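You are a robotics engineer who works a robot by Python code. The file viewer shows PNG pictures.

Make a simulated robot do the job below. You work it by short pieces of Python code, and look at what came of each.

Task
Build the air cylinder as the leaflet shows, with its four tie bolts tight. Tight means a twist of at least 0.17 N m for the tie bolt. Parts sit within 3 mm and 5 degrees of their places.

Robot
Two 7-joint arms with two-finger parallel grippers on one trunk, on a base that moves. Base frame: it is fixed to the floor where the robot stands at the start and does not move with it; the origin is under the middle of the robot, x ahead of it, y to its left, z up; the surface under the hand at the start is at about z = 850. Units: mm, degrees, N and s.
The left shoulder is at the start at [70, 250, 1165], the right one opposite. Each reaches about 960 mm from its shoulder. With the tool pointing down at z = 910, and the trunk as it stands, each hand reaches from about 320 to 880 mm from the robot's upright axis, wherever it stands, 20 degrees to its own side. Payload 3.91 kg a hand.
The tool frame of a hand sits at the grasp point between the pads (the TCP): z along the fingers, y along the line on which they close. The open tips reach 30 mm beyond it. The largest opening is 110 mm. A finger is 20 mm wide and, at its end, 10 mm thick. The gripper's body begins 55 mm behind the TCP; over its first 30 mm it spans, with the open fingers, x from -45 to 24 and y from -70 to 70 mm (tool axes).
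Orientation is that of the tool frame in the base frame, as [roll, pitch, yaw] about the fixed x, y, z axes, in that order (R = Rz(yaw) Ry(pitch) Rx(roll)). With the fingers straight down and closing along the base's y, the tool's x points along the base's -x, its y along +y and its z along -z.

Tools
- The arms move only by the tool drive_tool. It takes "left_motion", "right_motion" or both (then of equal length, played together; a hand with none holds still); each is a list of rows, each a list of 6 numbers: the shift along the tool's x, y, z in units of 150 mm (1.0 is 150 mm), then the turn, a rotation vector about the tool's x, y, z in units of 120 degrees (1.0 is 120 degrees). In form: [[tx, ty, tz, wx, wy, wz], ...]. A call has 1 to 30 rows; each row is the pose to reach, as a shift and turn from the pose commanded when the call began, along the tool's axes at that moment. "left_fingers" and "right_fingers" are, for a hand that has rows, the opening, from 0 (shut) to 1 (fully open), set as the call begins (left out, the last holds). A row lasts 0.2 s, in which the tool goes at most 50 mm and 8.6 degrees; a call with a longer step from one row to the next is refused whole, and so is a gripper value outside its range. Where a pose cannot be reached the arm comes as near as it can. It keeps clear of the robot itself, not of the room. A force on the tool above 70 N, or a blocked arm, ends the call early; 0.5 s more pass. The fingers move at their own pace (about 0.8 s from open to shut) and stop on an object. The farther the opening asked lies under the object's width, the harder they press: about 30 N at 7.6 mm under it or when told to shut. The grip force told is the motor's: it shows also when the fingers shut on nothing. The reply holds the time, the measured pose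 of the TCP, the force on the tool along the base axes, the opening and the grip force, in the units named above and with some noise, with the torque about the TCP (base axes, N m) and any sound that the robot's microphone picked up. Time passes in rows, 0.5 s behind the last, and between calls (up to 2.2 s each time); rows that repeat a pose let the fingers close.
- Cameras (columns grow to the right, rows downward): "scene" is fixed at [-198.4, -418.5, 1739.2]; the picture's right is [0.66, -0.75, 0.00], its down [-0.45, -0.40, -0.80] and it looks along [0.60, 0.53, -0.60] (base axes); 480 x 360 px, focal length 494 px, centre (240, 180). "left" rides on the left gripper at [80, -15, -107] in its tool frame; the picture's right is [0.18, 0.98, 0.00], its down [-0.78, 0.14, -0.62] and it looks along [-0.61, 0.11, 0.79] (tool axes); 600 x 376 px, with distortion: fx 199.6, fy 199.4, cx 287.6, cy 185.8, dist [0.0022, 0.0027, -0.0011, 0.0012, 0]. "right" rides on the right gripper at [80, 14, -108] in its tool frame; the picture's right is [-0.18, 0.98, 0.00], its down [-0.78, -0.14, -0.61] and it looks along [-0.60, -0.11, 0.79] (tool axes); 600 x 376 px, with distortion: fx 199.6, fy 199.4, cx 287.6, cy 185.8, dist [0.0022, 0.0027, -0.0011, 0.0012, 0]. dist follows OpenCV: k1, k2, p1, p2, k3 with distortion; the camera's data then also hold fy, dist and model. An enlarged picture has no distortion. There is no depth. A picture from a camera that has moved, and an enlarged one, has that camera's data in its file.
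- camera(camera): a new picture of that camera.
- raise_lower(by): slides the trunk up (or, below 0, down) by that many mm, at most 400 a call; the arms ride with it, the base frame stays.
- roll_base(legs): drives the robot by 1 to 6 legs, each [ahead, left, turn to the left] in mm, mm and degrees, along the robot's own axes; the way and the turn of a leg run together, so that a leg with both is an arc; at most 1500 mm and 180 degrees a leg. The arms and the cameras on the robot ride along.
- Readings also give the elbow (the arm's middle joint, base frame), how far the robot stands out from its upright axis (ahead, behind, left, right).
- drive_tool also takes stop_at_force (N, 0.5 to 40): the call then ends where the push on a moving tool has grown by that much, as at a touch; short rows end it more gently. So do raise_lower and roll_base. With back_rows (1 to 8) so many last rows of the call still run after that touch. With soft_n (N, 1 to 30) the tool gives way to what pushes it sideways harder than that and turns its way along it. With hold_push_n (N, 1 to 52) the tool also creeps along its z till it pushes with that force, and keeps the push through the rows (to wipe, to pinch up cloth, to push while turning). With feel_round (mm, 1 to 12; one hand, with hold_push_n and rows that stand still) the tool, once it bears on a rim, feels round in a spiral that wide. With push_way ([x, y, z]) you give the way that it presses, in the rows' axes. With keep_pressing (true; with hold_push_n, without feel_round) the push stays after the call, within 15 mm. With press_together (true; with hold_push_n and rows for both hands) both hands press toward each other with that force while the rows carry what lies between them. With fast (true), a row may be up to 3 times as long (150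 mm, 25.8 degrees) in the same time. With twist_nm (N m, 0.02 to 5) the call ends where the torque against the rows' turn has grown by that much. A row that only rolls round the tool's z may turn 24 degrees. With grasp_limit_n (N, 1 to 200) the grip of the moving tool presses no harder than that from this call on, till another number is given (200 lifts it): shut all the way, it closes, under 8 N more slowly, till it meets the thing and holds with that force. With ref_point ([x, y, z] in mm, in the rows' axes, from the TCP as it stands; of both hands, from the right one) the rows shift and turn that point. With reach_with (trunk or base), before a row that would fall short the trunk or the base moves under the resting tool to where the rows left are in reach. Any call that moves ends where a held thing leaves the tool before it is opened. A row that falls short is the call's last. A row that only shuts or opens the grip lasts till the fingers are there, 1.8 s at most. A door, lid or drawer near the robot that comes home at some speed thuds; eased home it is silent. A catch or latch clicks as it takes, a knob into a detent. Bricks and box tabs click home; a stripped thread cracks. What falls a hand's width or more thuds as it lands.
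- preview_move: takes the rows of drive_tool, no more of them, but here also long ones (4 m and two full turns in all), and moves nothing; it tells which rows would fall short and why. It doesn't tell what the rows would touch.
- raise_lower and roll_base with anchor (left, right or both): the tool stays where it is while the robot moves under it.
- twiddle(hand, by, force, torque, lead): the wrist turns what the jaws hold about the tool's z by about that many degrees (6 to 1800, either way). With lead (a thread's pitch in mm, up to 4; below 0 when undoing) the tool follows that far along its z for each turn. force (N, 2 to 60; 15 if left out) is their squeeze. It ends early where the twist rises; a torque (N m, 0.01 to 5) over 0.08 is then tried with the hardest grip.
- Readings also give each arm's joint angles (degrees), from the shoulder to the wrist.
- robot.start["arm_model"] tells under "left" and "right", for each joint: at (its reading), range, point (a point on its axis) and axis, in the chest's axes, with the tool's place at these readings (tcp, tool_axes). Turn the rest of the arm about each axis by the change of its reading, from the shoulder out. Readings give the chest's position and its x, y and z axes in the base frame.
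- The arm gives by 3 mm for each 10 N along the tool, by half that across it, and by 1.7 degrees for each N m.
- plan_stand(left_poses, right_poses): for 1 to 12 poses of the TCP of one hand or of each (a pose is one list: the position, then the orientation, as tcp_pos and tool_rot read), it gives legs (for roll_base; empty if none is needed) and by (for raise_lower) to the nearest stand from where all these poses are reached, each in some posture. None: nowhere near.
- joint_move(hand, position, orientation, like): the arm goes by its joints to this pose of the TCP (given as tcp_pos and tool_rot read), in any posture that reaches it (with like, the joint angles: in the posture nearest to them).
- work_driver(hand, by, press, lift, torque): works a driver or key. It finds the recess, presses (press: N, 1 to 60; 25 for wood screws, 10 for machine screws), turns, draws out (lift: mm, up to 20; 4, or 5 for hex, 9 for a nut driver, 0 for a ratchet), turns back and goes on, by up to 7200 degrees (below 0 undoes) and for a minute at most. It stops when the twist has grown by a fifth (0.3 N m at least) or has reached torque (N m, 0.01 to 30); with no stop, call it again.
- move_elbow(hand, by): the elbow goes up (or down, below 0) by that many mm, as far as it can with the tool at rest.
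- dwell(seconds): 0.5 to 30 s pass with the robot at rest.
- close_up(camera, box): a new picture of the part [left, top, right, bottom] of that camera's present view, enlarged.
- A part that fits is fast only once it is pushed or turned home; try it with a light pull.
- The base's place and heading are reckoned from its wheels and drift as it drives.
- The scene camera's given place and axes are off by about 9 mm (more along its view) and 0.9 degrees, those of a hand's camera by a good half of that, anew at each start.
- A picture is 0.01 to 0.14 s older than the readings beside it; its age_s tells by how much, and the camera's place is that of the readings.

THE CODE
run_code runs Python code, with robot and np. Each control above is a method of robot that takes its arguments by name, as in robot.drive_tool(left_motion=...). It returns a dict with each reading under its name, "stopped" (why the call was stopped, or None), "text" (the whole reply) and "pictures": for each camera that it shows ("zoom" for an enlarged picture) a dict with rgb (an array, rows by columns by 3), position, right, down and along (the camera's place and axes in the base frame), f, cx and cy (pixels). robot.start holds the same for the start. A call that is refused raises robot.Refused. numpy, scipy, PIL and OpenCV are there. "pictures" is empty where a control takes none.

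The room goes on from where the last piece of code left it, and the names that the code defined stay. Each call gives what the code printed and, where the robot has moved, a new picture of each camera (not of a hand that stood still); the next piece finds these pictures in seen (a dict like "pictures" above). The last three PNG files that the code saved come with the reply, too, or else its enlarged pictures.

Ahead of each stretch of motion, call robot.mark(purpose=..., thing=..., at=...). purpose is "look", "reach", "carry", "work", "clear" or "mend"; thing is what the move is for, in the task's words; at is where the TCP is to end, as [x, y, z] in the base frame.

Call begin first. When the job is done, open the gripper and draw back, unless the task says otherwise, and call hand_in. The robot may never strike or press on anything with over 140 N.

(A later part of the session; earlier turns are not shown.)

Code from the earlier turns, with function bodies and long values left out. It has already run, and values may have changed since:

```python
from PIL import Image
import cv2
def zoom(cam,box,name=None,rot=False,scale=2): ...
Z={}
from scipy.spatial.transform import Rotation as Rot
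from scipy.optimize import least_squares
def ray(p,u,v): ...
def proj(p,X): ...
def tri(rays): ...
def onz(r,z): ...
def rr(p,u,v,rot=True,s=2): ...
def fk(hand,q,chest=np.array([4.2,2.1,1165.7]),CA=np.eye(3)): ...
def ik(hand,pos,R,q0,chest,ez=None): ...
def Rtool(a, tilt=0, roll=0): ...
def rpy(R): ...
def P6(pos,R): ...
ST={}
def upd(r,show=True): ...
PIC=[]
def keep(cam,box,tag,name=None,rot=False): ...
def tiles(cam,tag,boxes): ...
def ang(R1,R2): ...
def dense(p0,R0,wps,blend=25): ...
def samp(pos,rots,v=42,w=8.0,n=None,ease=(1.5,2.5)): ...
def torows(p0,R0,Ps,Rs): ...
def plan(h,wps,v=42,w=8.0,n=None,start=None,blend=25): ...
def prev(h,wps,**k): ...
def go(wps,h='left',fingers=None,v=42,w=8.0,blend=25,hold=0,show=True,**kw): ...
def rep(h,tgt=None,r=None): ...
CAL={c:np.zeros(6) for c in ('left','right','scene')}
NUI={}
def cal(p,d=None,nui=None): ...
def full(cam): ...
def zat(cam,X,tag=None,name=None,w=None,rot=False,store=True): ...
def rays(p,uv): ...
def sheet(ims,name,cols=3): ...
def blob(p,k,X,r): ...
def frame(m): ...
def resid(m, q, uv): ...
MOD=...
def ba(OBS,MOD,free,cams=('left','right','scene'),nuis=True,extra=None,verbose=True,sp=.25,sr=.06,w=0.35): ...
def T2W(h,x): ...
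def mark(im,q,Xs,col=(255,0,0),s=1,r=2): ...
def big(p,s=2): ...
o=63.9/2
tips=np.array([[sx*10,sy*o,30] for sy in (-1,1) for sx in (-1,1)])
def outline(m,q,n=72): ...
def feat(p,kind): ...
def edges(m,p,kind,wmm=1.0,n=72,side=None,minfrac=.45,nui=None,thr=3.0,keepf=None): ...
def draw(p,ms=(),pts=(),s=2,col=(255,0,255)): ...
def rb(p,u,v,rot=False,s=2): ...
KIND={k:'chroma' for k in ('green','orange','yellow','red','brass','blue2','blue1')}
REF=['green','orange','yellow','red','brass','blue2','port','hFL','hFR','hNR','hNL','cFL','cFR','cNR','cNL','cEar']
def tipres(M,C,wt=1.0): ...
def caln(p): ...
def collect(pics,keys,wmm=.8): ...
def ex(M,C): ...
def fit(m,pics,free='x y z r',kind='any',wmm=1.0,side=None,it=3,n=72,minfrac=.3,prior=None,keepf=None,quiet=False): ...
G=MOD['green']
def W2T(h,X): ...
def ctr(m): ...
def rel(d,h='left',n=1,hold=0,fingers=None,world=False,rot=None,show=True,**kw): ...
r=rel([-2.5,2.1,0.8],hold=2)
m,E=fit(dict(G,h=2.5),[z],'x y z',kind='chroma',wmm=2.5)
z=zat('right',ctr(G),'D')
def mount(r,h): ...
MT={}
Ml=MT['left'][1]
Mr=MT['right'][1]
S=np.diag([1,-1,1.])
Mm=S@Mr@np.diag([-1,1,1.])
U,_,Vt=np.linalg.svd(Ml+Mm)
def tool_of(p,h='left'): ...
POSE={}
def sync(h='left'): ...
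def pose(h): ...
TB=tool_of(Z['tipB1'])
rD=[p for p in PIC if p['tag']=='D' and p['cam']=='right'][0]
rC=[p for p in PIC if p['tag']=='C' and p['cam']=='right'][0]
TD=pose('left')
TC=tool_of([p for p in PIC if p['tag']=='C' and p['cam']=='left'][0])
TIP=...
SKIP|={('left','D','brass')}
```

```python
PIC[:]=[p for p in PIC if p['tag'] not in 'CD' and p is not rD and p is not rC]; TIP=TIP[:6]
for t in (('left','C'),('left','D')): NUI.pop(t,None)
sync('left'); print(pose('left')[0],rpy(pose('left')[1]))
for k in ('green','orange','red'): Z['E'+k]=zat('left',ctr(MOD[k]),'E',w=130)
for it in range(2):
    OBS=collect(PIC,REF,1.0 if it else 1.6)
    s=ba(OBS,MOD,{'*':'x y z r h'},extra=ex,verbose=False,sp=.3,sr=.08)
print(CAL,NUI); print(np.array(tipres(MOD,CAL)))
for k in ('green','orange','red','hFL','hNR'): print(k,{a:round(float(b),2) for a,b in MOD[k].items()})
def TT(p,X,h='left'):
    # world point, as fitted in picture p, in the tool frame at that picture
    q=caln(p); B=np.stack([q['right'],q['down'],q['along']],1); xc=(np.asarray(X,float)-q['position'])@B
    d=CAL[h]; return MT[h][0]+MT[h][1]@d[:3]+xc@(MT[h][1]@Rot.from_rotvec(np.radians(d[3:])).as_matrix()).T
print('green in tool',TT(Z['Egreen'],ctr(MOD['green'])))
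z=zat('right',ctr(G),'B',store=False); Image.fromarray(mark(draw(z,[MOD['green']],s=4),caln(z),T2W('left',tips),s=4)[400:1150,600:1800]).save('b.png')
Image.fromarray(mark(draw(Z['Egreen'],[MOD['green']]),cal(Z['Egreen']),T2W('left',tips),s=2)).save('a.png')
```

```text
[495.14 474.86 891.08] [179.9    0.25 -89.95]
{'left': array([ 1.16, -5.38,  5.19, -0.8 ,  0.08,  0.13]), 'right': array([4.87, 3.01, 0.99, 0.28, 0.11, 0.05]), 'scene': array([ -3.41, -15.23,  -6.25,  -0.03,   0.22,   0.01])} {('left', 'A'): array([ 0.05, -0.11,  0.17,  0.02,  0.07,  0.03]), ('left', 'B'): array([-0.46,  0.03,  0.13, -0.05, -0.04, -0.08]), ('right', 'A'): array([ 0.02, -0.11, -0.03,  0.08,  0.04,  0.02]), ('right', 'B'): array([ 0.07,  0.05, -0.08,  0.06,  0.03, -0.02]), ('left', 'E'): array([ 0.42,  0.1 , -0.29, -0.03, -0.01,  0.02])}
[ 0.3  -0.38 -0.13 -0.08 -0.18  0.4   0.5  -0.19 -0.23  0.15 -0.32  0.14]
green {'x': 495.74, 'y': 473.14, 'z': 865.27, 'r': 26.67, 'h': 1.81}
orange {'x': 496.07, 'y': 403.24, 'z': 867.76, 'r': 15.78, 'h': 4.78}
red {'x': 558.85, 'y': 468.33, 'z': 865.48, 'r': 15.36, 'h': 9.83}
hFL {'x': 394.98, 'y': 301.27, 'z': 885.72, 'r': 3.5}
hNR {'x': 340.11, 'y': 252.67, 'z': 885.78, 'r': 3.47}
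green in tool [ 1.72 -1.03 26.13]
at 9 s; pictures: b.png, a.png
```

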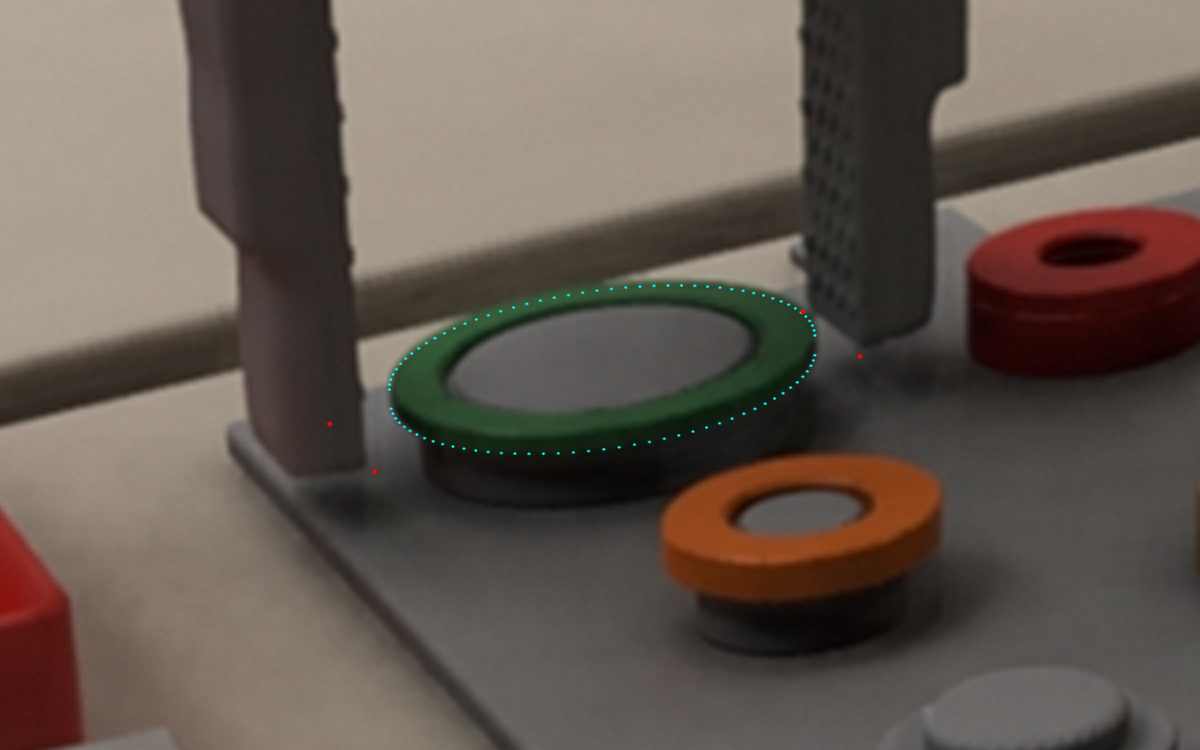

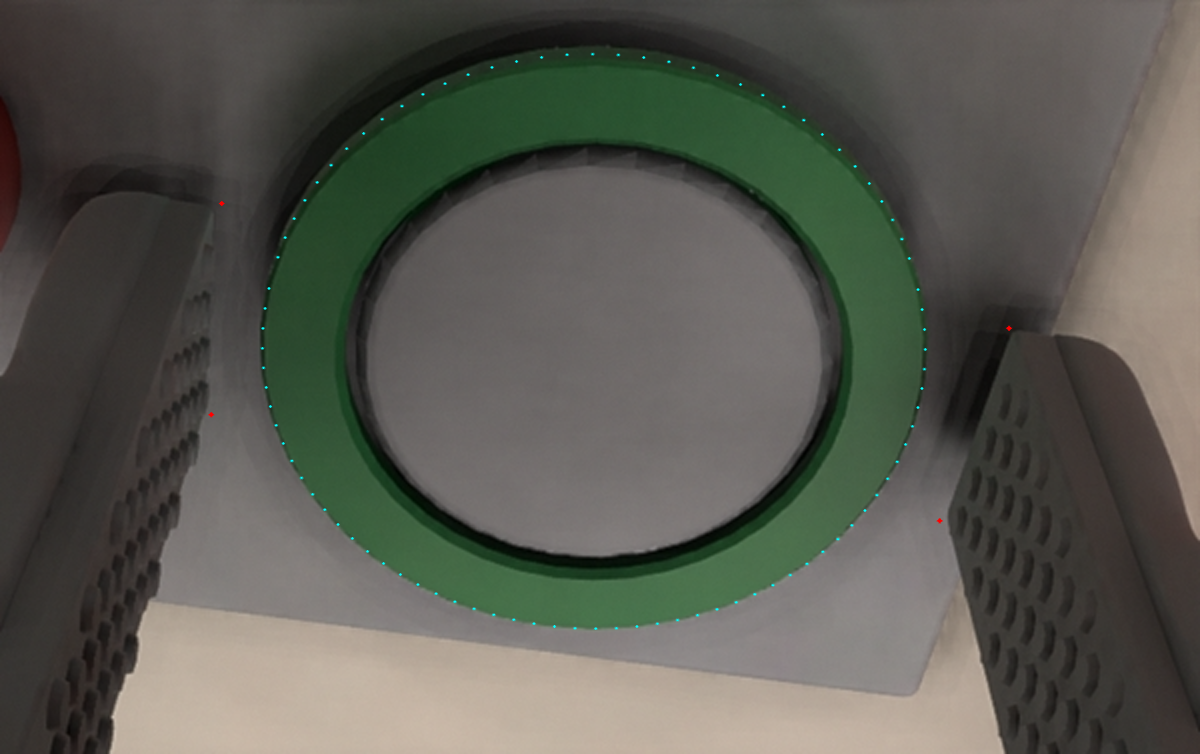

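```python
import time
def grip(o,h='left',lim=None):
    kw={} if lim is None else dict(grasp_limit_n=lim)
    r=upd(robot.drive_tool(**{h+'_motion':[[0,0,0,0,0,0]],h+'_fingers':o/110.},**kw),False)
    print('grip',ST['time'],ST[h+'_opening'],ST[h+'_grasp_force'],ST[h+'_wrist_force'],r['stopped']); return r
def rep(h,tgt=None,r=None):
    p=np.array(ST[h+'_tcp_pos']); R=Rot.from_euler('xyz',ST[h+'_tool_rot'],degrees=True).as_matrix()
    s=f"t={ST['time']} {h} pos {p} rot {ST[h+'_tool_rot']} F {ST[h+'_wrist_force']} T {ST[h+'_torque']} open {ST[h+'_opening']} grip {ST[h+'_grasp_force']}\n   q {ST[h+'_joint angles']} elbow {ST[h+'_elbow']} chest {ST['chest position']}"
    if tgt is not None: s+=f"\n   err {p-tgt[0]} {np.degrees(Rot.from_matrix(R@tgt[1].T).as_rotvec())}"
    print(s)
    if r is not None:
        known=('time','left_','right_','trunk travel','robot x','stands out','chest','left joints allow','right joints allow')
        ex_=[l for l in r['text'].split('\n') if not l.startswith(known) or l.startswith(h+'_mean')]
        if ex_ or r['stopped']: print('   >>',r['stopped'],ex_)
_go=go
def go(wps,h='left',**k):
    r=_go(wps,h=h,**k)
    if not r['stopped']: POSE[h]=(np.array(wps[-1][0],float),wps[-1][1])
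    else: sync(h)
    return r
C0=np.mean([[MOD[k]['x'],MOD[k]['y']] for k in ('hFL','hFR','hNR','hNL')],0); ZB=np.mean([MOD[k]['z'] for k in ('hFL','hFR','hNR','hNL')]); print(C0,ZB)
robot.mark(purpose='reach',thing='green seal ring',at=list(pose('left')[0]))
r=grip(0,lim=18)
if 48<ST['left_opening']<55:
    p,R=pose('left'); R=Rtool(270)
    tgt=(np.array([C0[0],C0[1]+1.7,ZB+13+5+30]),R)
    robot.mark(purpose='carry',thing='green seal ring',at=list(tgt[0]))
    r=go([(p+[0,0,55],R,25),(tgt[0]+[0,0,18],R,25),tgt],v=36)
```

```text
[367.55 276.96] 885.7459804511196
grip 9.3 53.0 16.7 [0.9, -1.1, 0.0] None
t=12.4 left pos [367.2 278.7 933.3] rot [-179.9, 0.0, -90.1] F [0.2, 0.1, -0.1] T [0.0, -0.02, 0.0] open 53.0 grip 17.0
   q [91.0, 63.9, -98.8, 127.4, 85.4, -83.4, 153.9] elbow [183.0, 600.9, 1169.5] chest [-77.8, -0.0, 1167.6]
   err [-0.35  0.04 -0.45] [-0.  -0.1 -0.1]
at 12 s; pictures: scene, left
```

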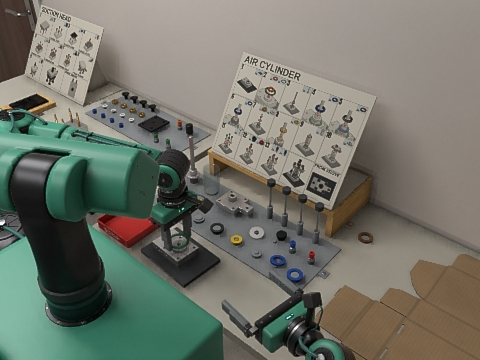

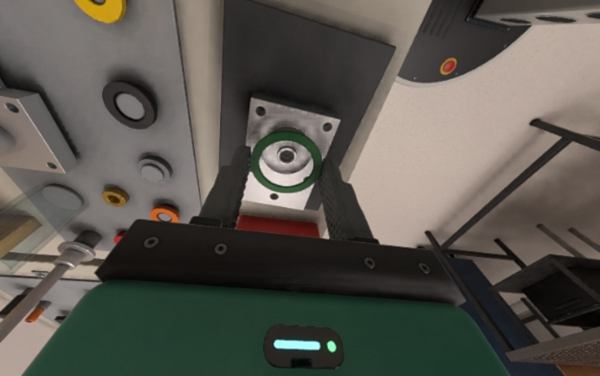

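```python
sync('left'); print(pose('left')[0],rpy(pose('left')[1]))
for k in ('hFR','hNR','port','orange','cNR','cNL','brass'): Z['F'+k]=zat('left',ctr(MOD[k]),'F')
Z['Fblack']=zat('left',(496,270,867),'F')
SKIP|={('left','F','green'),('left','F','red'),('left','F','hFL'),('left','F','hNL'),('left','F','yellow'),('left','F','orange')}
for it in range(2):
    OBS=collect(PIC,REF,1.0 if it else 1.6)
    s=ba(OBS,MOD,{'*':'x y z r h'},extra=ex,verbose=False,sp=.3,sr=.08)
print(CAL,NUI); print(np.array(tipres(MOD,CAL))); print([(o_[0],round(float(np.mean(resid(MOD[o_[0]],caln(o_[1]),o_[2]))),2)) for o_ in OBS if o_[1]['tag']=='F'])
C0=np.mean([[MOD[k]['x'],MOD[k]['y']] for k in ('hFL','hFR','hNR','hNL')],0); ZB=np.mean([MOD[k]['z'] for k in ('hFL','hFR','hNR','hNL')]); print(C0,ZB)
X=T2W('left',[1.7,0,26.1])
zl=zat('left',X,'F',w=130,store=False); zr=zat('right',X,'B',store=False); zs=zat('scene',X,'B',store=False)
m,E=fit(dict(x=X[0],y=X[1],z=X[2],r=26.6,h=2.3,nx=0,ny=0),[zl,zr,zs],'x y z nx ny',kind='chroma',wmm=1.5)
print('in tool',TT(zl,ctr(m)))
boss=dict(x=C0[0],y=C0[1],z=ZB+8,r=19.4)
Image.fromarray(draw(zl,[m,boss,MOD['hFR'],MOD['hNR']])).save('a.png'); Image.fromarray(draw(zr,[m,boss])).save('b.png'); Image.fromarray(draw(zs,[m,boss])).save('c.png')
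```

```text
[366.86 278.42 932.74] [179.88   0.07 -89.92]
{'left': array([ 0.8 , -4.77,  4.71, -0.63,  0.17,  0.23]), 'right': array([4.09, 3.25, 0.35, 0.28, 0.15, 0.1 ]), 'scene': array([ -3.13, -14.91,  -7.82,  -0.03,   0.22,   0.04])} {('left', 'A'): array([ 0.05,  0.  , -0.04, -0.08, -0.02, -0.02]), ('left', 'B'): array([-0.36, -0.03,  0.11, -0.04, -0.02, -0.08]), ('right', 'A'): array([-0.12, -0.28,  0.04,  0.09, -0.  ,  0.  ]), ('right', 'B'): array([ 0.13,  0.19, -0.16,  0.07,  0.04, -0.03]), ('left', 'E'): array([ 0.65, -0.13, -0.33,  0.01,  0.02,  0.02]), ('left', 'F'): array([-0.51,  0.48,  0.22, -0.  , -0.  ,  0.06])}
[ 0.5  -0.4  -0.16 -0.22 -0.17  0.24  0.6  -0.18 -0.23  0.16 -0.33  0.15]
[('hFR', 0.07), ('hNR', 0.12), ('port', 0.08), ('cNR', 0.09), ('cNL', 0.07), ('brass', 0.07)]
[367.14 276.33] 885.9877009065387
{'x': 367.38, 'y': 277.58, 'z': 909.35, 'r': 26.6, 'h': 2.3, 'nx': 0.032, 'ny': 0.017} ['l:72:0.06', 'r:50:0.14', 's:52:0.10']
in tool [ 1.47 -0.17 23.5 ]
at 12 s; pictures: a.png, b.png, c.png
```

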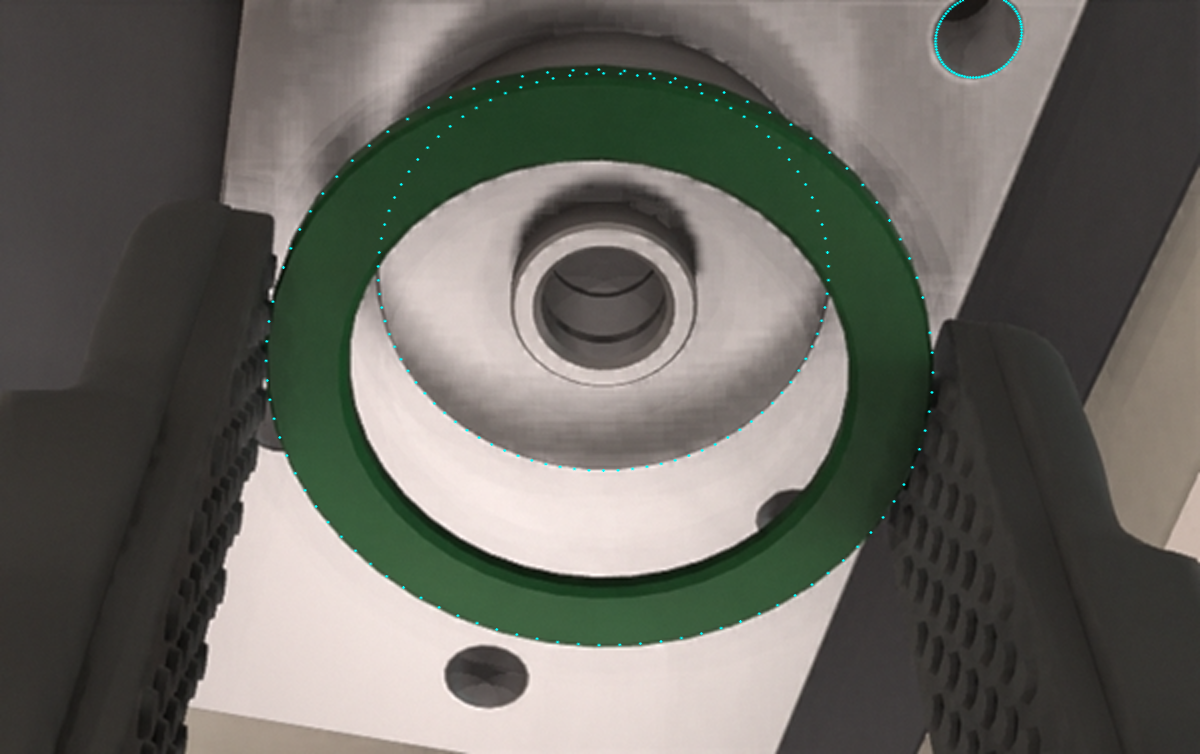

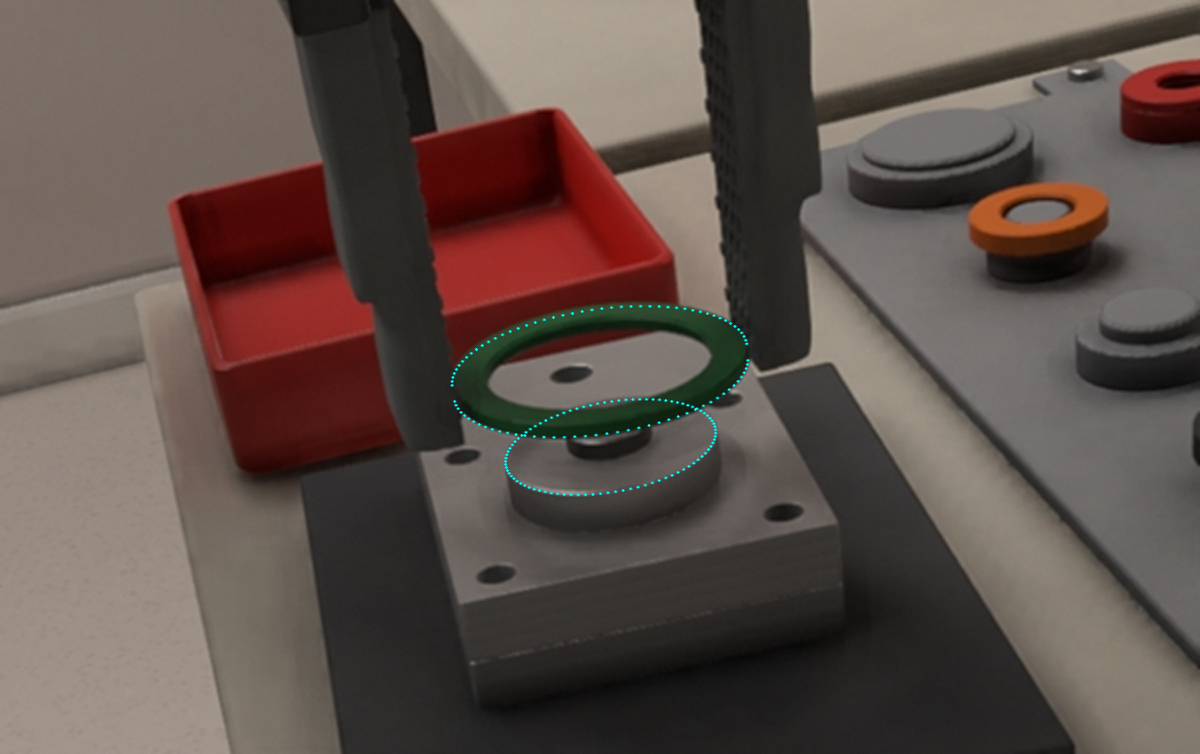

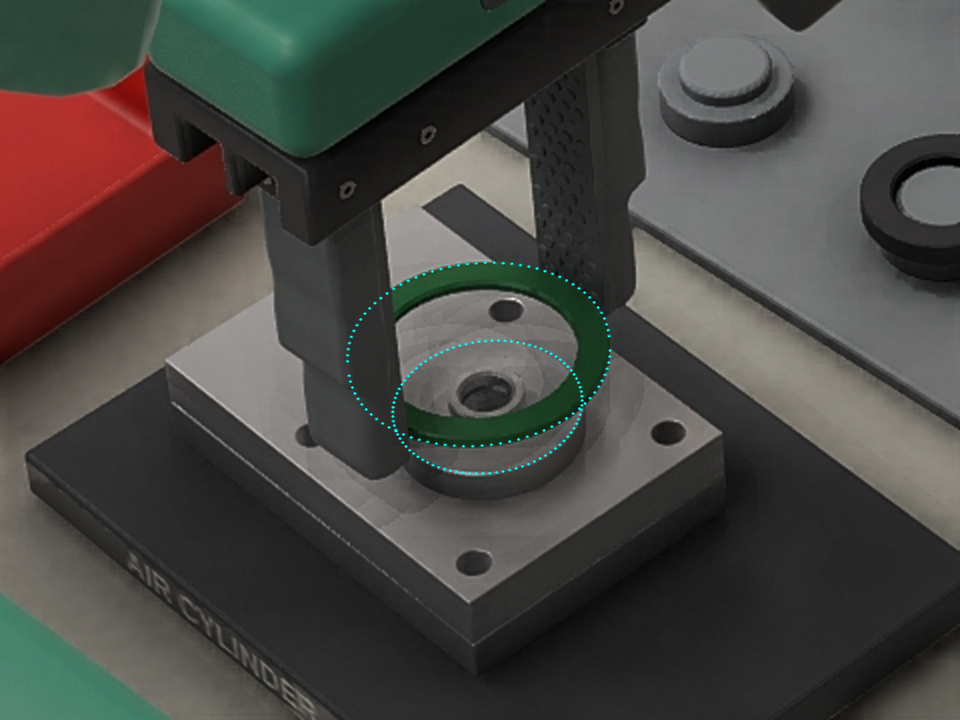

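```python
CNT=[0]
def reg(pics,keys=('hFL','hFR','hNR','hNL','port'),wmm=1.3,quiet=False,sp=.4,sr=.08):
    # one small pose correction for pictures of one camera taken at one standstill, from known holes
    CNT[0]+=1; tag='g%d'%CNT[0]
    for p in pics: p['tag']=tag
    key=(pics[0]['cam'],tag); NUI[key]=np.zeros(6); d0=CAL[key[0]]
    if key[0]=='scene': sp,sr=1,.05
    for it in range(3):
        O=[]
        for p in pics:
            for k in keys:
                E=edges(MOD[k],p,KIND[k],wmm if it==0 else .6,30 if MOD[k]['r']<6 else 60,minfrac=.75)
                if E is None: continue
                q=caln(p); m=MOD[k]
                s=least_squares(lambda x:resid(dict(m,x=x[0],y=x[1],r=x[2]),q,E),[m['x'],m['y'],m['r']])
                if np.std(s.fun)<.14 and abs(s.x[2]-m['r'])<.4: O.append((k,p,E))
        if not O: print('reg: no holes',key); return None
        def f(x):
            R=[]
            for k,p,E in O:
                r_=resid(MOD[k],cal(p,None,x),E); R.append((r_-r_.mean())/.1/np.sqrt(len(E)/4))
            return np.concatenate(R+[x/np.repeat((sp,sr),3)])
        NUI[key]=least_squares(f,NUI[key]).x
    if not quiet: print('reg',key,[k for k,_,_ in O],NUI[key])
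    return tag
def views(X,cams=('left','right','scene'),wl=130,keys=('hFL','hFR','hNR','hNL','port'),quiet=False):
    V={}
    for c in cams:
        z=zat(c,X,store=False,w=wl if c=='left' else None)
        if z is None: continue
        ps=[z]
        if c=='left': ps+=[zz for zz in (zat(c,ctr(MOD[k]),store=False) for k in keys) if zz is not None]
        elif np.linalg.norm(np.array(X)-np.r_[C0,ZB])>25: ps+=[zz for zz in [zat(c,np.mean([ctr(MOD[k]) for k in keys],0),store=False)] if zz is not None]
        reg(ps,keys,quiet=quiet); V[c]=z
    return V
V=views(X)
m,E=fit(dict(x=X[0],y=X[1],z=X[2]+1.5,r=26.6,h=2.3,nx=0,ny=0),list(V.values()),'x y z r h nx ny',kind='chroma',wmm=1.5)
print('in tool',TT(V['left'],ctr(m)),'off',ctr(m)[:2]-C0)
m2,E=fit(dict(x=X[0],y=X[1],z=X[2]+1.5,r=26.6,h=2.3,nx=0,ny=0),[V['left']],'x y z',kind='chroma',wmm=1.5)
Image.fromarray(draw(V['right'],[m,boss],s=4)[400:1150,600:1800]).save('b.png')
```

```text
reg ('left', 'g1') ['port', 'port', 'hFR', 'hNR', 'port', 'port'] [-0.32  0.37  0.07 -0.05 -0.06  0.04]
reg ('right', 'g2') ['hFR', 'hNR', 'hNL', 'port'] [ 0.12  0.2  -0.08  0.03  0.02  0.04]
reg ('scene', 'g3') ['hFL', 'hFR', 'hNR'] [-0.07 -0.08  0.35 -0.01  0.    0.01]
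{'x': 367.41, 'y': 277.58, 'z': 909.04, 'r': 26.61, 'h': 1.97, 'nx': 0.037, 'ny': 0.002} ['l:71:0.05', 'r:53:0.11', 's:52:0.10']
in tool [ 1.38 -0.22 23.94] off [0.27 1.25]
{'x': 367.13, 'y': 277.49, 'z': 909.28, 'r': 26.6, 'h': 2.3, 'nx': 0, 'ny': 0} ['l:72:0.16']
at 12 s; pictures: b.png
```

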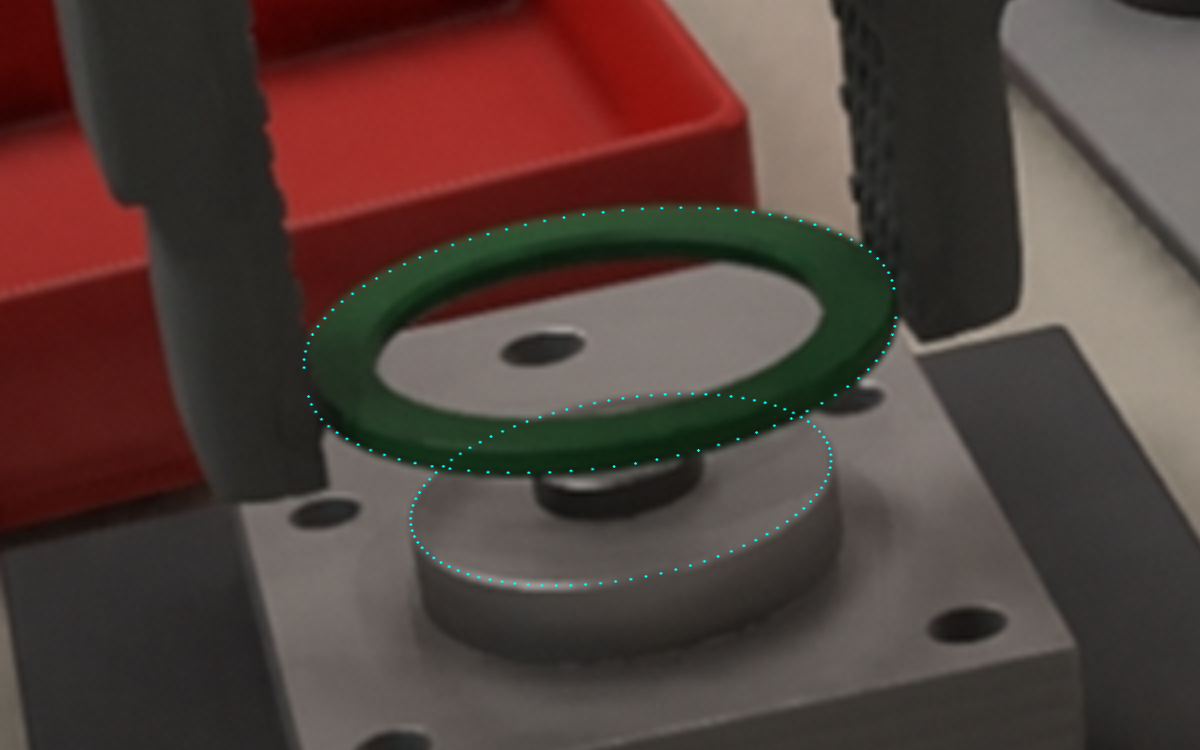

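```python
def path(ds,h='left',world=True,fingers=None,show=True,rots=None,**kw):
    p0,R0=pose(h); ds=np.array(ds,float); dt=ds@R0 if world else ds
    W=np.zeros_like(dt) if rots is None else (np.array(rots,float)@R0 if world else np.array(rots,float))
    a={h+'_motion':[[float(x) for x in np.r_[d/150,w/120]] for d,w in zip(dt,W)]}
    if fingers is not None: a[h+'_fingers']=fingers/110.
    r=upd(robot.drive_tool(**a,**kw),False); tg=(p0+R0@dt[-1],R0@Rot.from_rotvec(np.radians(W[-1])).as_matrix())
    if show: rep(h,tg,r)
    if r['stopped']: sync(h)
    else: POSE[h]=tg
    return r
def lower(dxy,dz,first=3.,step=4.,force=4.,rot=None,**kw):
    zs=[min(first,dz)]
    while zs[-1]<dz-1e-6: zs.append(min(dz,zs[-1]+step))
    return path([[dxy[0],dxy[1],-z] for z in zs],rots=None if rot is None else [rot]*len(zs),stop_at_force=force,**kw)
robot.mark(purpose='carry',thing='green seal ring',at=[C0[0],C0[1]+1,916.4])
r=lower(C0-ctr(m)[:2],16.3,step=3)
```

```text
t=14.0 left pos [367.3 277.2 916.4] rot [180.0, 0.0, -90.1] F [-0.3, 0.6, -0.2] T [0.01, 0.02, -0.01] open 53.0 grip 16.1
   q [89.2, 63.4, -99.5, 127.0, 83.4, -82.0, 154.2] elbow [190.3, 597.3, 1165.5] chest [-77.8, 0.1, 1167.6]
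   err [ 0.71  0.03 -0.04] [-0.07 -0.12 -0.18]
at 14 s; pictures: scene, left
```

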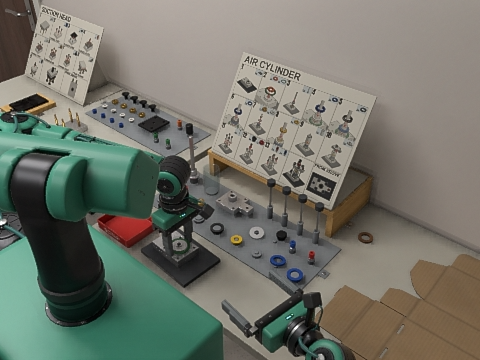

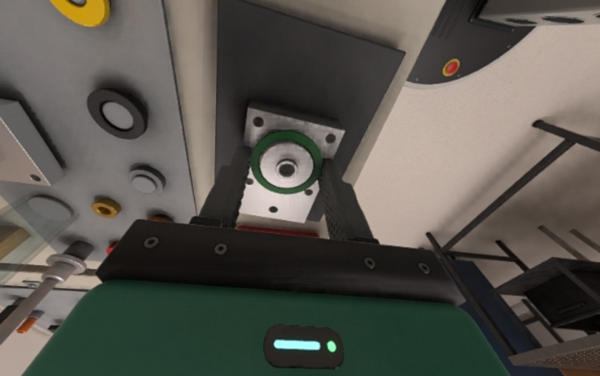

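```python
def look(X,cams=('left','right','scene'),wl=130,name='a.png',crop=1.0):
    ims=[]
    for c in cams:
        z=zat(c,X,store=False,w=wl if c=='left' else None)
        if z is None: continue
        im=z['rgb']
        if c!='left' and crop<1:
            u,v=proj(cal(z),X); H,W=im.shape[:2]; w=int(W*crop); h=int(w*376/600); l=int(np.clip(u-w/2,0,W-w)); t=int(np.clip(v-h/2,0,H-h)); im=cv2.resize(im[t:t+h,l:l+w],(600,376),interpolation=cv2.INTER_CUBIC)
        ims.append(im)
    sheet(ims,name,cols=len(ims))
look(np.r_[C0,ZB+5],crop=.55)
```

```text
at 14 s; pictures: a.png
```

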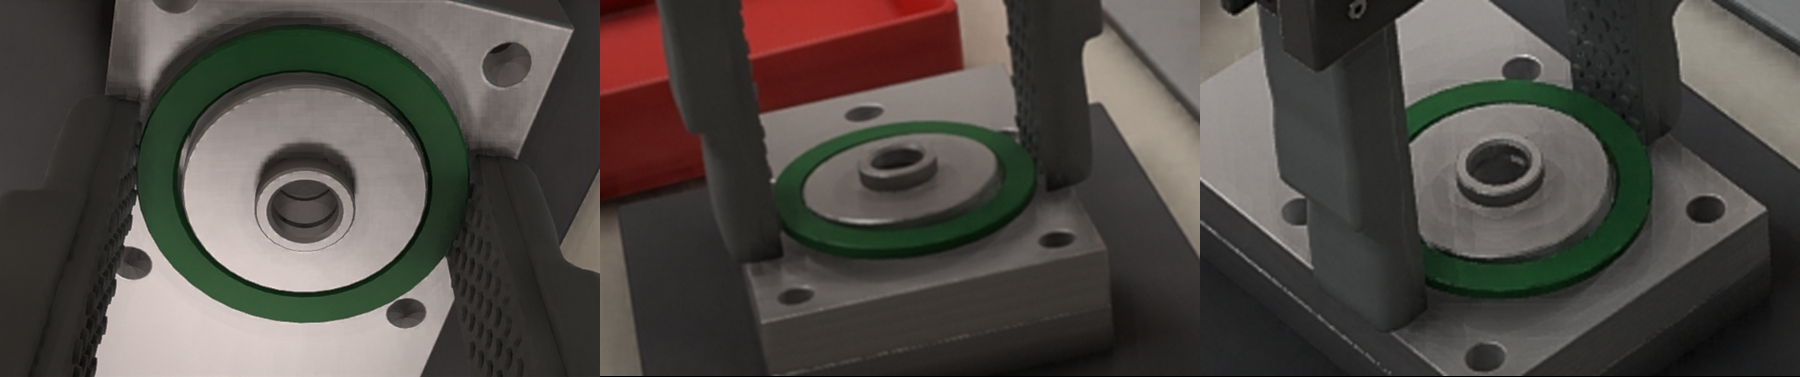

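```python
sync('left'); p,_=pose('left'); R=Rtool(270); O=MOD['orange']; print(O)
robot.mark(purpose='clear',thing='green seal ring',at=list(p+[0,0,30]))
grip(60)
tgt=(np.array([O['x'],O['y'],O['z']+30-4.9]),R)
robot.mark(purpose='reach',thing='orange ring',at=list(tgt[0]))
r=go([(p+[0,0,35],R,18),(tgt[0]+[0,0,45],R,25),(tgt[0]+[0,0,22],R)],v=36)
r=go([tgt],v=12,fingers=42)
```

```text
{'x': np.float64(495.88347075362367), 'y': np.float64(402.76847937086524), 'z': np.float64(867.8484152314795), 'r': np.float64(15.831406320207615), 'h': np.float64(4.72101845042346)}
grip 14.5 60.0 0.1 [0.0, 0.2, 0.3] None
t=16.7 left pos [496.  403.3 914.8] rot [-179.7, -0.2, -90.0] F [-0.4, -0.5, -0.7] T [0.01, -0.01, 0.01] open 60.0 grip 0.1
   q [89.4, 64.0, -98.2, 99.4, 88.1, -80.9, 125.7] elbow [184.2, 599.8, 1163.1] chest [-77.6, 0.2, 1167.6]
   err [ 0.12  0.53 -0.15] [-0.2 -0.3  0. ]
t=18.1 left pos [496.9 403.2 894. ] rot [-179.8, -0.3, -90.0] F [0.2, 0.5, 0.0] T [0.0, -0.01, 0.01] open 42.1 grip 0.1
   q [88.9, 63.4, -100.5, 98.7, 87.7, -78.2, 125.6] elbow [186.7, 597.8, 1159.1] chest [-78.3, 0.4, 1166.0]
   err [1.02 0.43 1.05] [-0.3 -0.2  0. ]
at 18 s; pictures: scene, left
```

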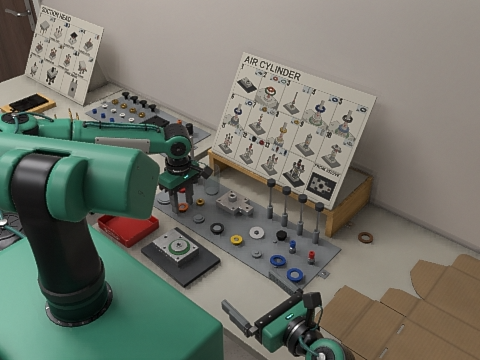

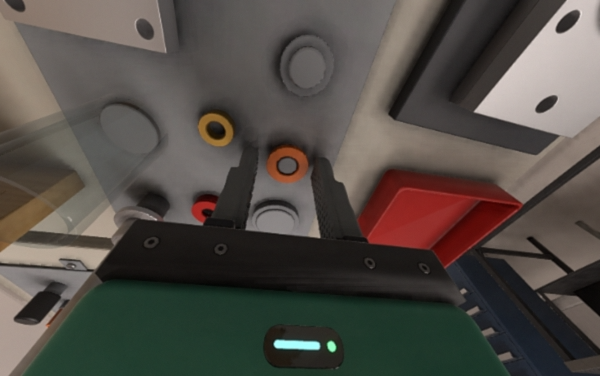

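```python
sync('left'); print(pose('left')[0],rpy(pose('left')[1]))
Vg=views(np.r_[C0,ZB+3],cams=('right','scene'))
g,E=fit(dict(x=C0[0],y=C0[1],z=ZB+2.3,r=26.6,h=2.0,nx=0,ny=0),list(Vg.values()),'x y z nx ny',kind='chroma',wmm=1.5)
zl=zat('left',ctr(O),'G')
m,E=fit(O,[zl],'x y z',kind='chroma',wmm=2); print('in tool',TT(zl,ctr(m)))
m,E=fit(O,[zl],'x y',kind='chroma',wmm=2); print('in tool',TT(zl,ctr(m)))
for k in ('port','hFL','cNL','brass'): zat('left',ctr(MOD[k]),'G')
zr=zat('right',ctr(O),store=False)
sheet([draw(zl,[m],s=1),draw(Vg['right'],[g],s=1),zr['rgb']],'a.png')
```

```text
[497.86 402.49 892.29] [-179.88   -0.27  -90.03]
reg ('right', 'g4') ['hFL', 'hFR', 'hNR', 'hNL', 'port'] [ 0.08  0.04 -0.07  0.03  0.03  0.02]
reg ('scene', 'g5') ['hFL', 'hFR', 'hNR', 'hNL', 'port'] [ 0.    0.07 -0.04  0.    0.    0.  ]
{'x': 367.53, 'y': 276.57, 'z': 888.67, 'r': 26.6, 'h': 2.0, 'nx': 0.001, 'ny': 0.004} ['r:53:0.09', 's:72:0.01']
{'x': 496.92, 'y': 402.35, 'z': 866.4, 'r': np.float64(15.83), 'h': np.float64(4.72)} ['l:71:0.02']
in tool [ 0.01  0.99 25.88]
{'x': 497.08, 'y': 401.32, 'z': np.float64(867.85), 'r': np.float64(15.83), 'h': np.float64(4.72)} ['l:71:0.17']
in tool [ 1.05  0.83 24.44]
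at 18 s; pictures: a.png
```

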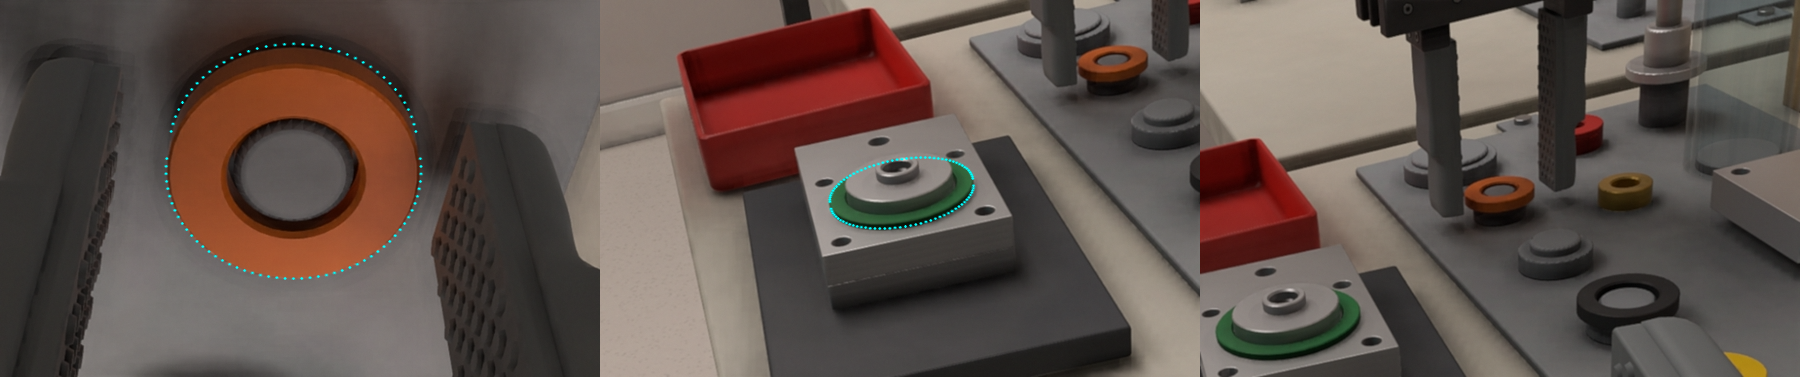

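```python
r=grip(0,lim=18)
if 28<ST['left_opening']<33:
    p,_=pose('left'); R=Rtool(270)
    tgt=(np.array([C0[0],C0[1]+.5,931.]),R)
    robot.mark(purpose='carry',thing='orange ring',at=list(tgt[0]))
    r=go([(p+[0,0,50],R,25),(tgt[0]+[0,0,14],R,25),tgt],v=36)
```

```text
grip 19.1 31.2 16.6 [-0.4, 0.6, 1.1] None
t=21.3 left pos [365.3 277.8 932. ] rot [179.9, 0.3, -90.1] F [0.1, -0.7, -0.5] T [-0.07, 0.02, 0.01] open 31.2 grip 17.1
   q [93.8, 63.2, -101.8, 127.5, 86.0, -82.5, 154.5] elbow [187.3, 598.0, 1179.0] chest [-76.5, 0.3, 1164.4]
   err [-1.84  0.97  1.  ] [ 0.3  0.1 -0.1]
at 21 s; pictures: scene, left
```

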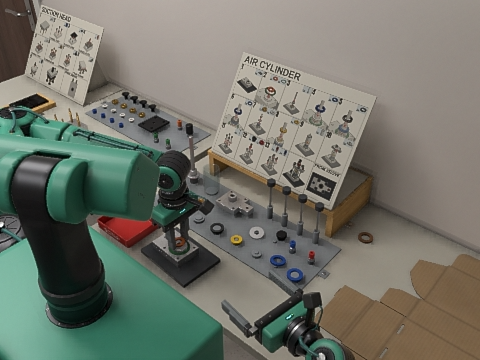

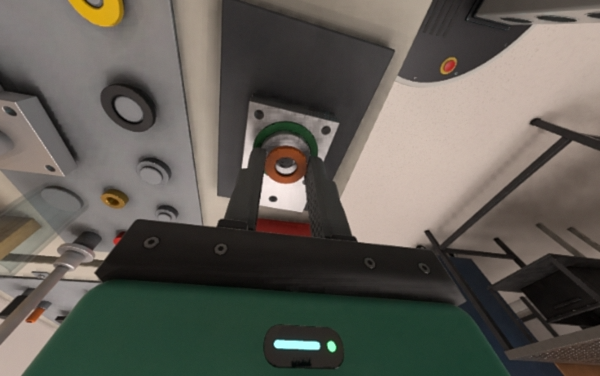

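```python
sync('left'); print(pose('left')[0],rpy(pose('left')[1]))
X=T2W('left',[.5,0,25])
V=views(X,wl=100)
m,E=fit(dict(x=X[0],y=X[1],z=X[2],r=15.7,h=4.7,nx=0,ny=0),list(V.values()),'x y z r nx ny',kind='chroma',wmm=2)
print('in tool',TT(V['left'],ctr(m)),'off',ctr(m)[:2]-C0)
nub=dict(x=C0[0],y=C0[1],z=ZB+11.7,r=7.7,h=3.7)
sheet([draw(V[c],[m,nub],s=1) for c in V],'a.png')
```

```text
[366.72 277.22 930.36] [179.87   0.38 -90.05]
reg ('left', 'g6') ['port', 'hFR', 'hNR', 'port', 'port'] [ 0.2   0.07 -0.94 -0.03  0.03 -0.  ]
reg ('right', 'g7') ['hFR', 'hNR', 'hNL'] [0.17 0.08 0.01 0.01 0.02 0.03]
reg ('scene', 'g8') ['hFR', 'hNR', 'hNL'] [-0.08 -0.03  0.19 -0.    0.    0.01]
{'x': 366.62, 'y': 276.75, 'z': 907.32, 'r': 15.77, 'h': 4.7, 'nx': 0.01, 'ny': 0.02} ['l:71:0.04', 'r:52:0.13', 's:46:0.11']
in tool [ 0.12 -0.17 23.87] off [-0.52  0.42]
at 21 s; pictures: a.png
```

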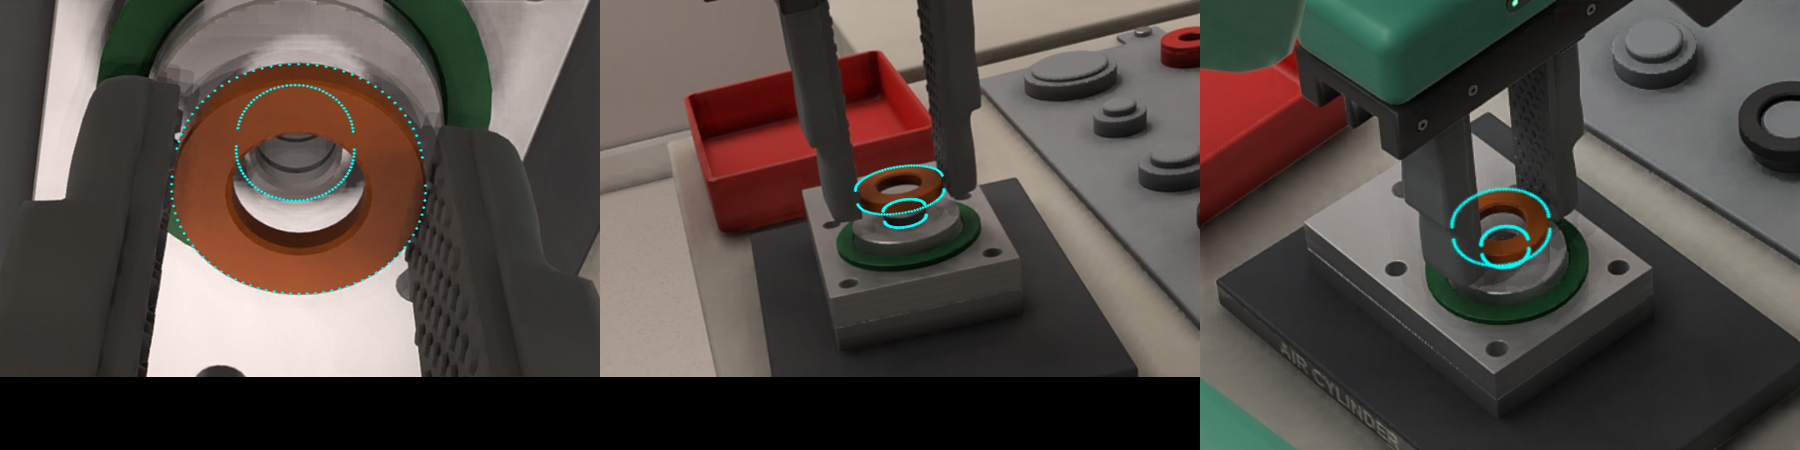

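```python
robot.mark(purpose='carry',thing='orange ring',at=[C0[0],C0[1],923.2])
r=lower(C0-ctr(m)[:2],7.2,first=2,step=2,force=3)
look(np.r_[C0,ZB+10],crop=.5,wl=100)
```

```text
t=22.4 left pos [366.9 276.7 924.2] rot [-180.0, 0.3, -90.1] F [0.3, -0.9, -0.4] T [0.0, 0.02, -0.03] open 31.2 grip 16.7
   q [93.0, 63.2, -102.1, 127.5, 85.0, -81.9, 154.6] elbow [188.2, 600.0, 1171.9] chest [-76.3, 0.2, 1164.3]
   err [-0.34 -0.09  1.04] [-0.08 -0.13 -0.05]
at 22 s; pictures: scene, left, a.png
```

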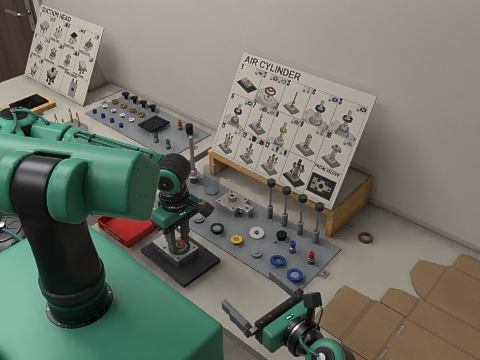

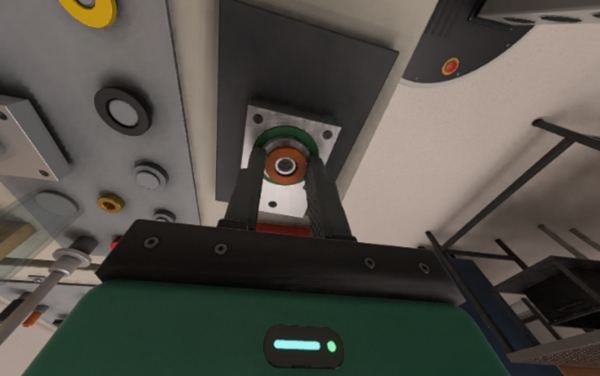

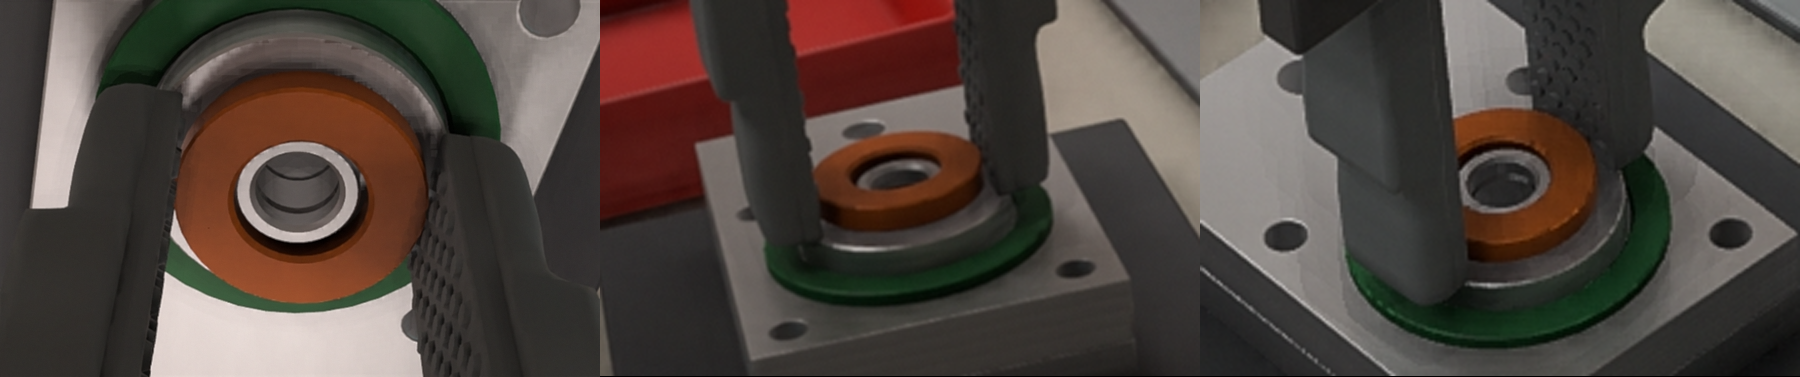

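```python
def axz(r,xy):
    o_,d=r; t=((np.array(xy)-o_[:2])@d[:2])/(d[:2]@d[:2]); X=o_+t*d; return X[2],np.linalg.norm(X[:2]-xy)
def rn(p,u,v,s=2): return rr(caln(p),u,v,False,s)
Z['srod']['cam']='scene'
X,e=tri([rn(Z['srod'],467,106),rn(Z['right_B_rodtop'],277,194,1)]); print('rod top',X,e); RT=X
X,e=tri([rn(Z['srod'],498,556),rn(Z['right_B_cap'],88,72,1),rn(Z['left_B_rod'],275,212,1)]); print('flange',X,e)
rp=[Z['srod'],Z['right_B_rod'],Z['left_B_rod']]
fl,E=fit(dict(x=X[0],y=X[1],z=X[2],r=17,h=4),rp,'x y z r h',wmm=1.2)
hub,E=fit(dict(x=fl['x'],y=fl['y'],z=fl['z']+17,r=9.7),rp,'z r',wmm=1.2)
top,E=fit(dict(x=RT[0],y=RT[1],z=RT[2],r=4.7),[Z['srod'],Z['right_B_rodtop']],'x y z',wmm=.8)
ms=[fl,hub,dict(hub,z=fl['z']),dict(top,r=5.5,z=top['z']-1),dict(fl,r=10,z=855.7,h=0)]
Image.fromarray(draw(Z['srod'],ms)).save('a.png'); Image.fromarray(draw(Z['right_B_rod'],ms)).save('b.png'); Image.fromarray(draw(Z['left_B_rod'],ms)).save('c.png')
```

```text
rod top [ 610.22  473.26 1013.83] [np.float64(0.010097682203863355), np.float64(0.010097682203751453)]
flange [609.03 471.82 883.19] [np.float64(0.40018030653197734), np.float64(1.7343661357620037), np.float64(1.5347415153927626)]
{'x': 610.16, 'y': 472.99, 'z': 881.37, 'r': 19.12, 'h': 2.32} ['s:47:0.20', 'r:48:0.12', 'l:30:0.06']
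{'x': 610.16, 'y': 472.99, 'z': 900.04, 'r': 9.77} ['r:52:0.14', 'l:34:0.19']
{'x': 612.33, 'y': 475.73, 'z': 1013.07, 'r': 4.7} ['s:53:0.10', 'r:40:0.34']
at 22 s; pictures: a.png, b.png, c.png
```

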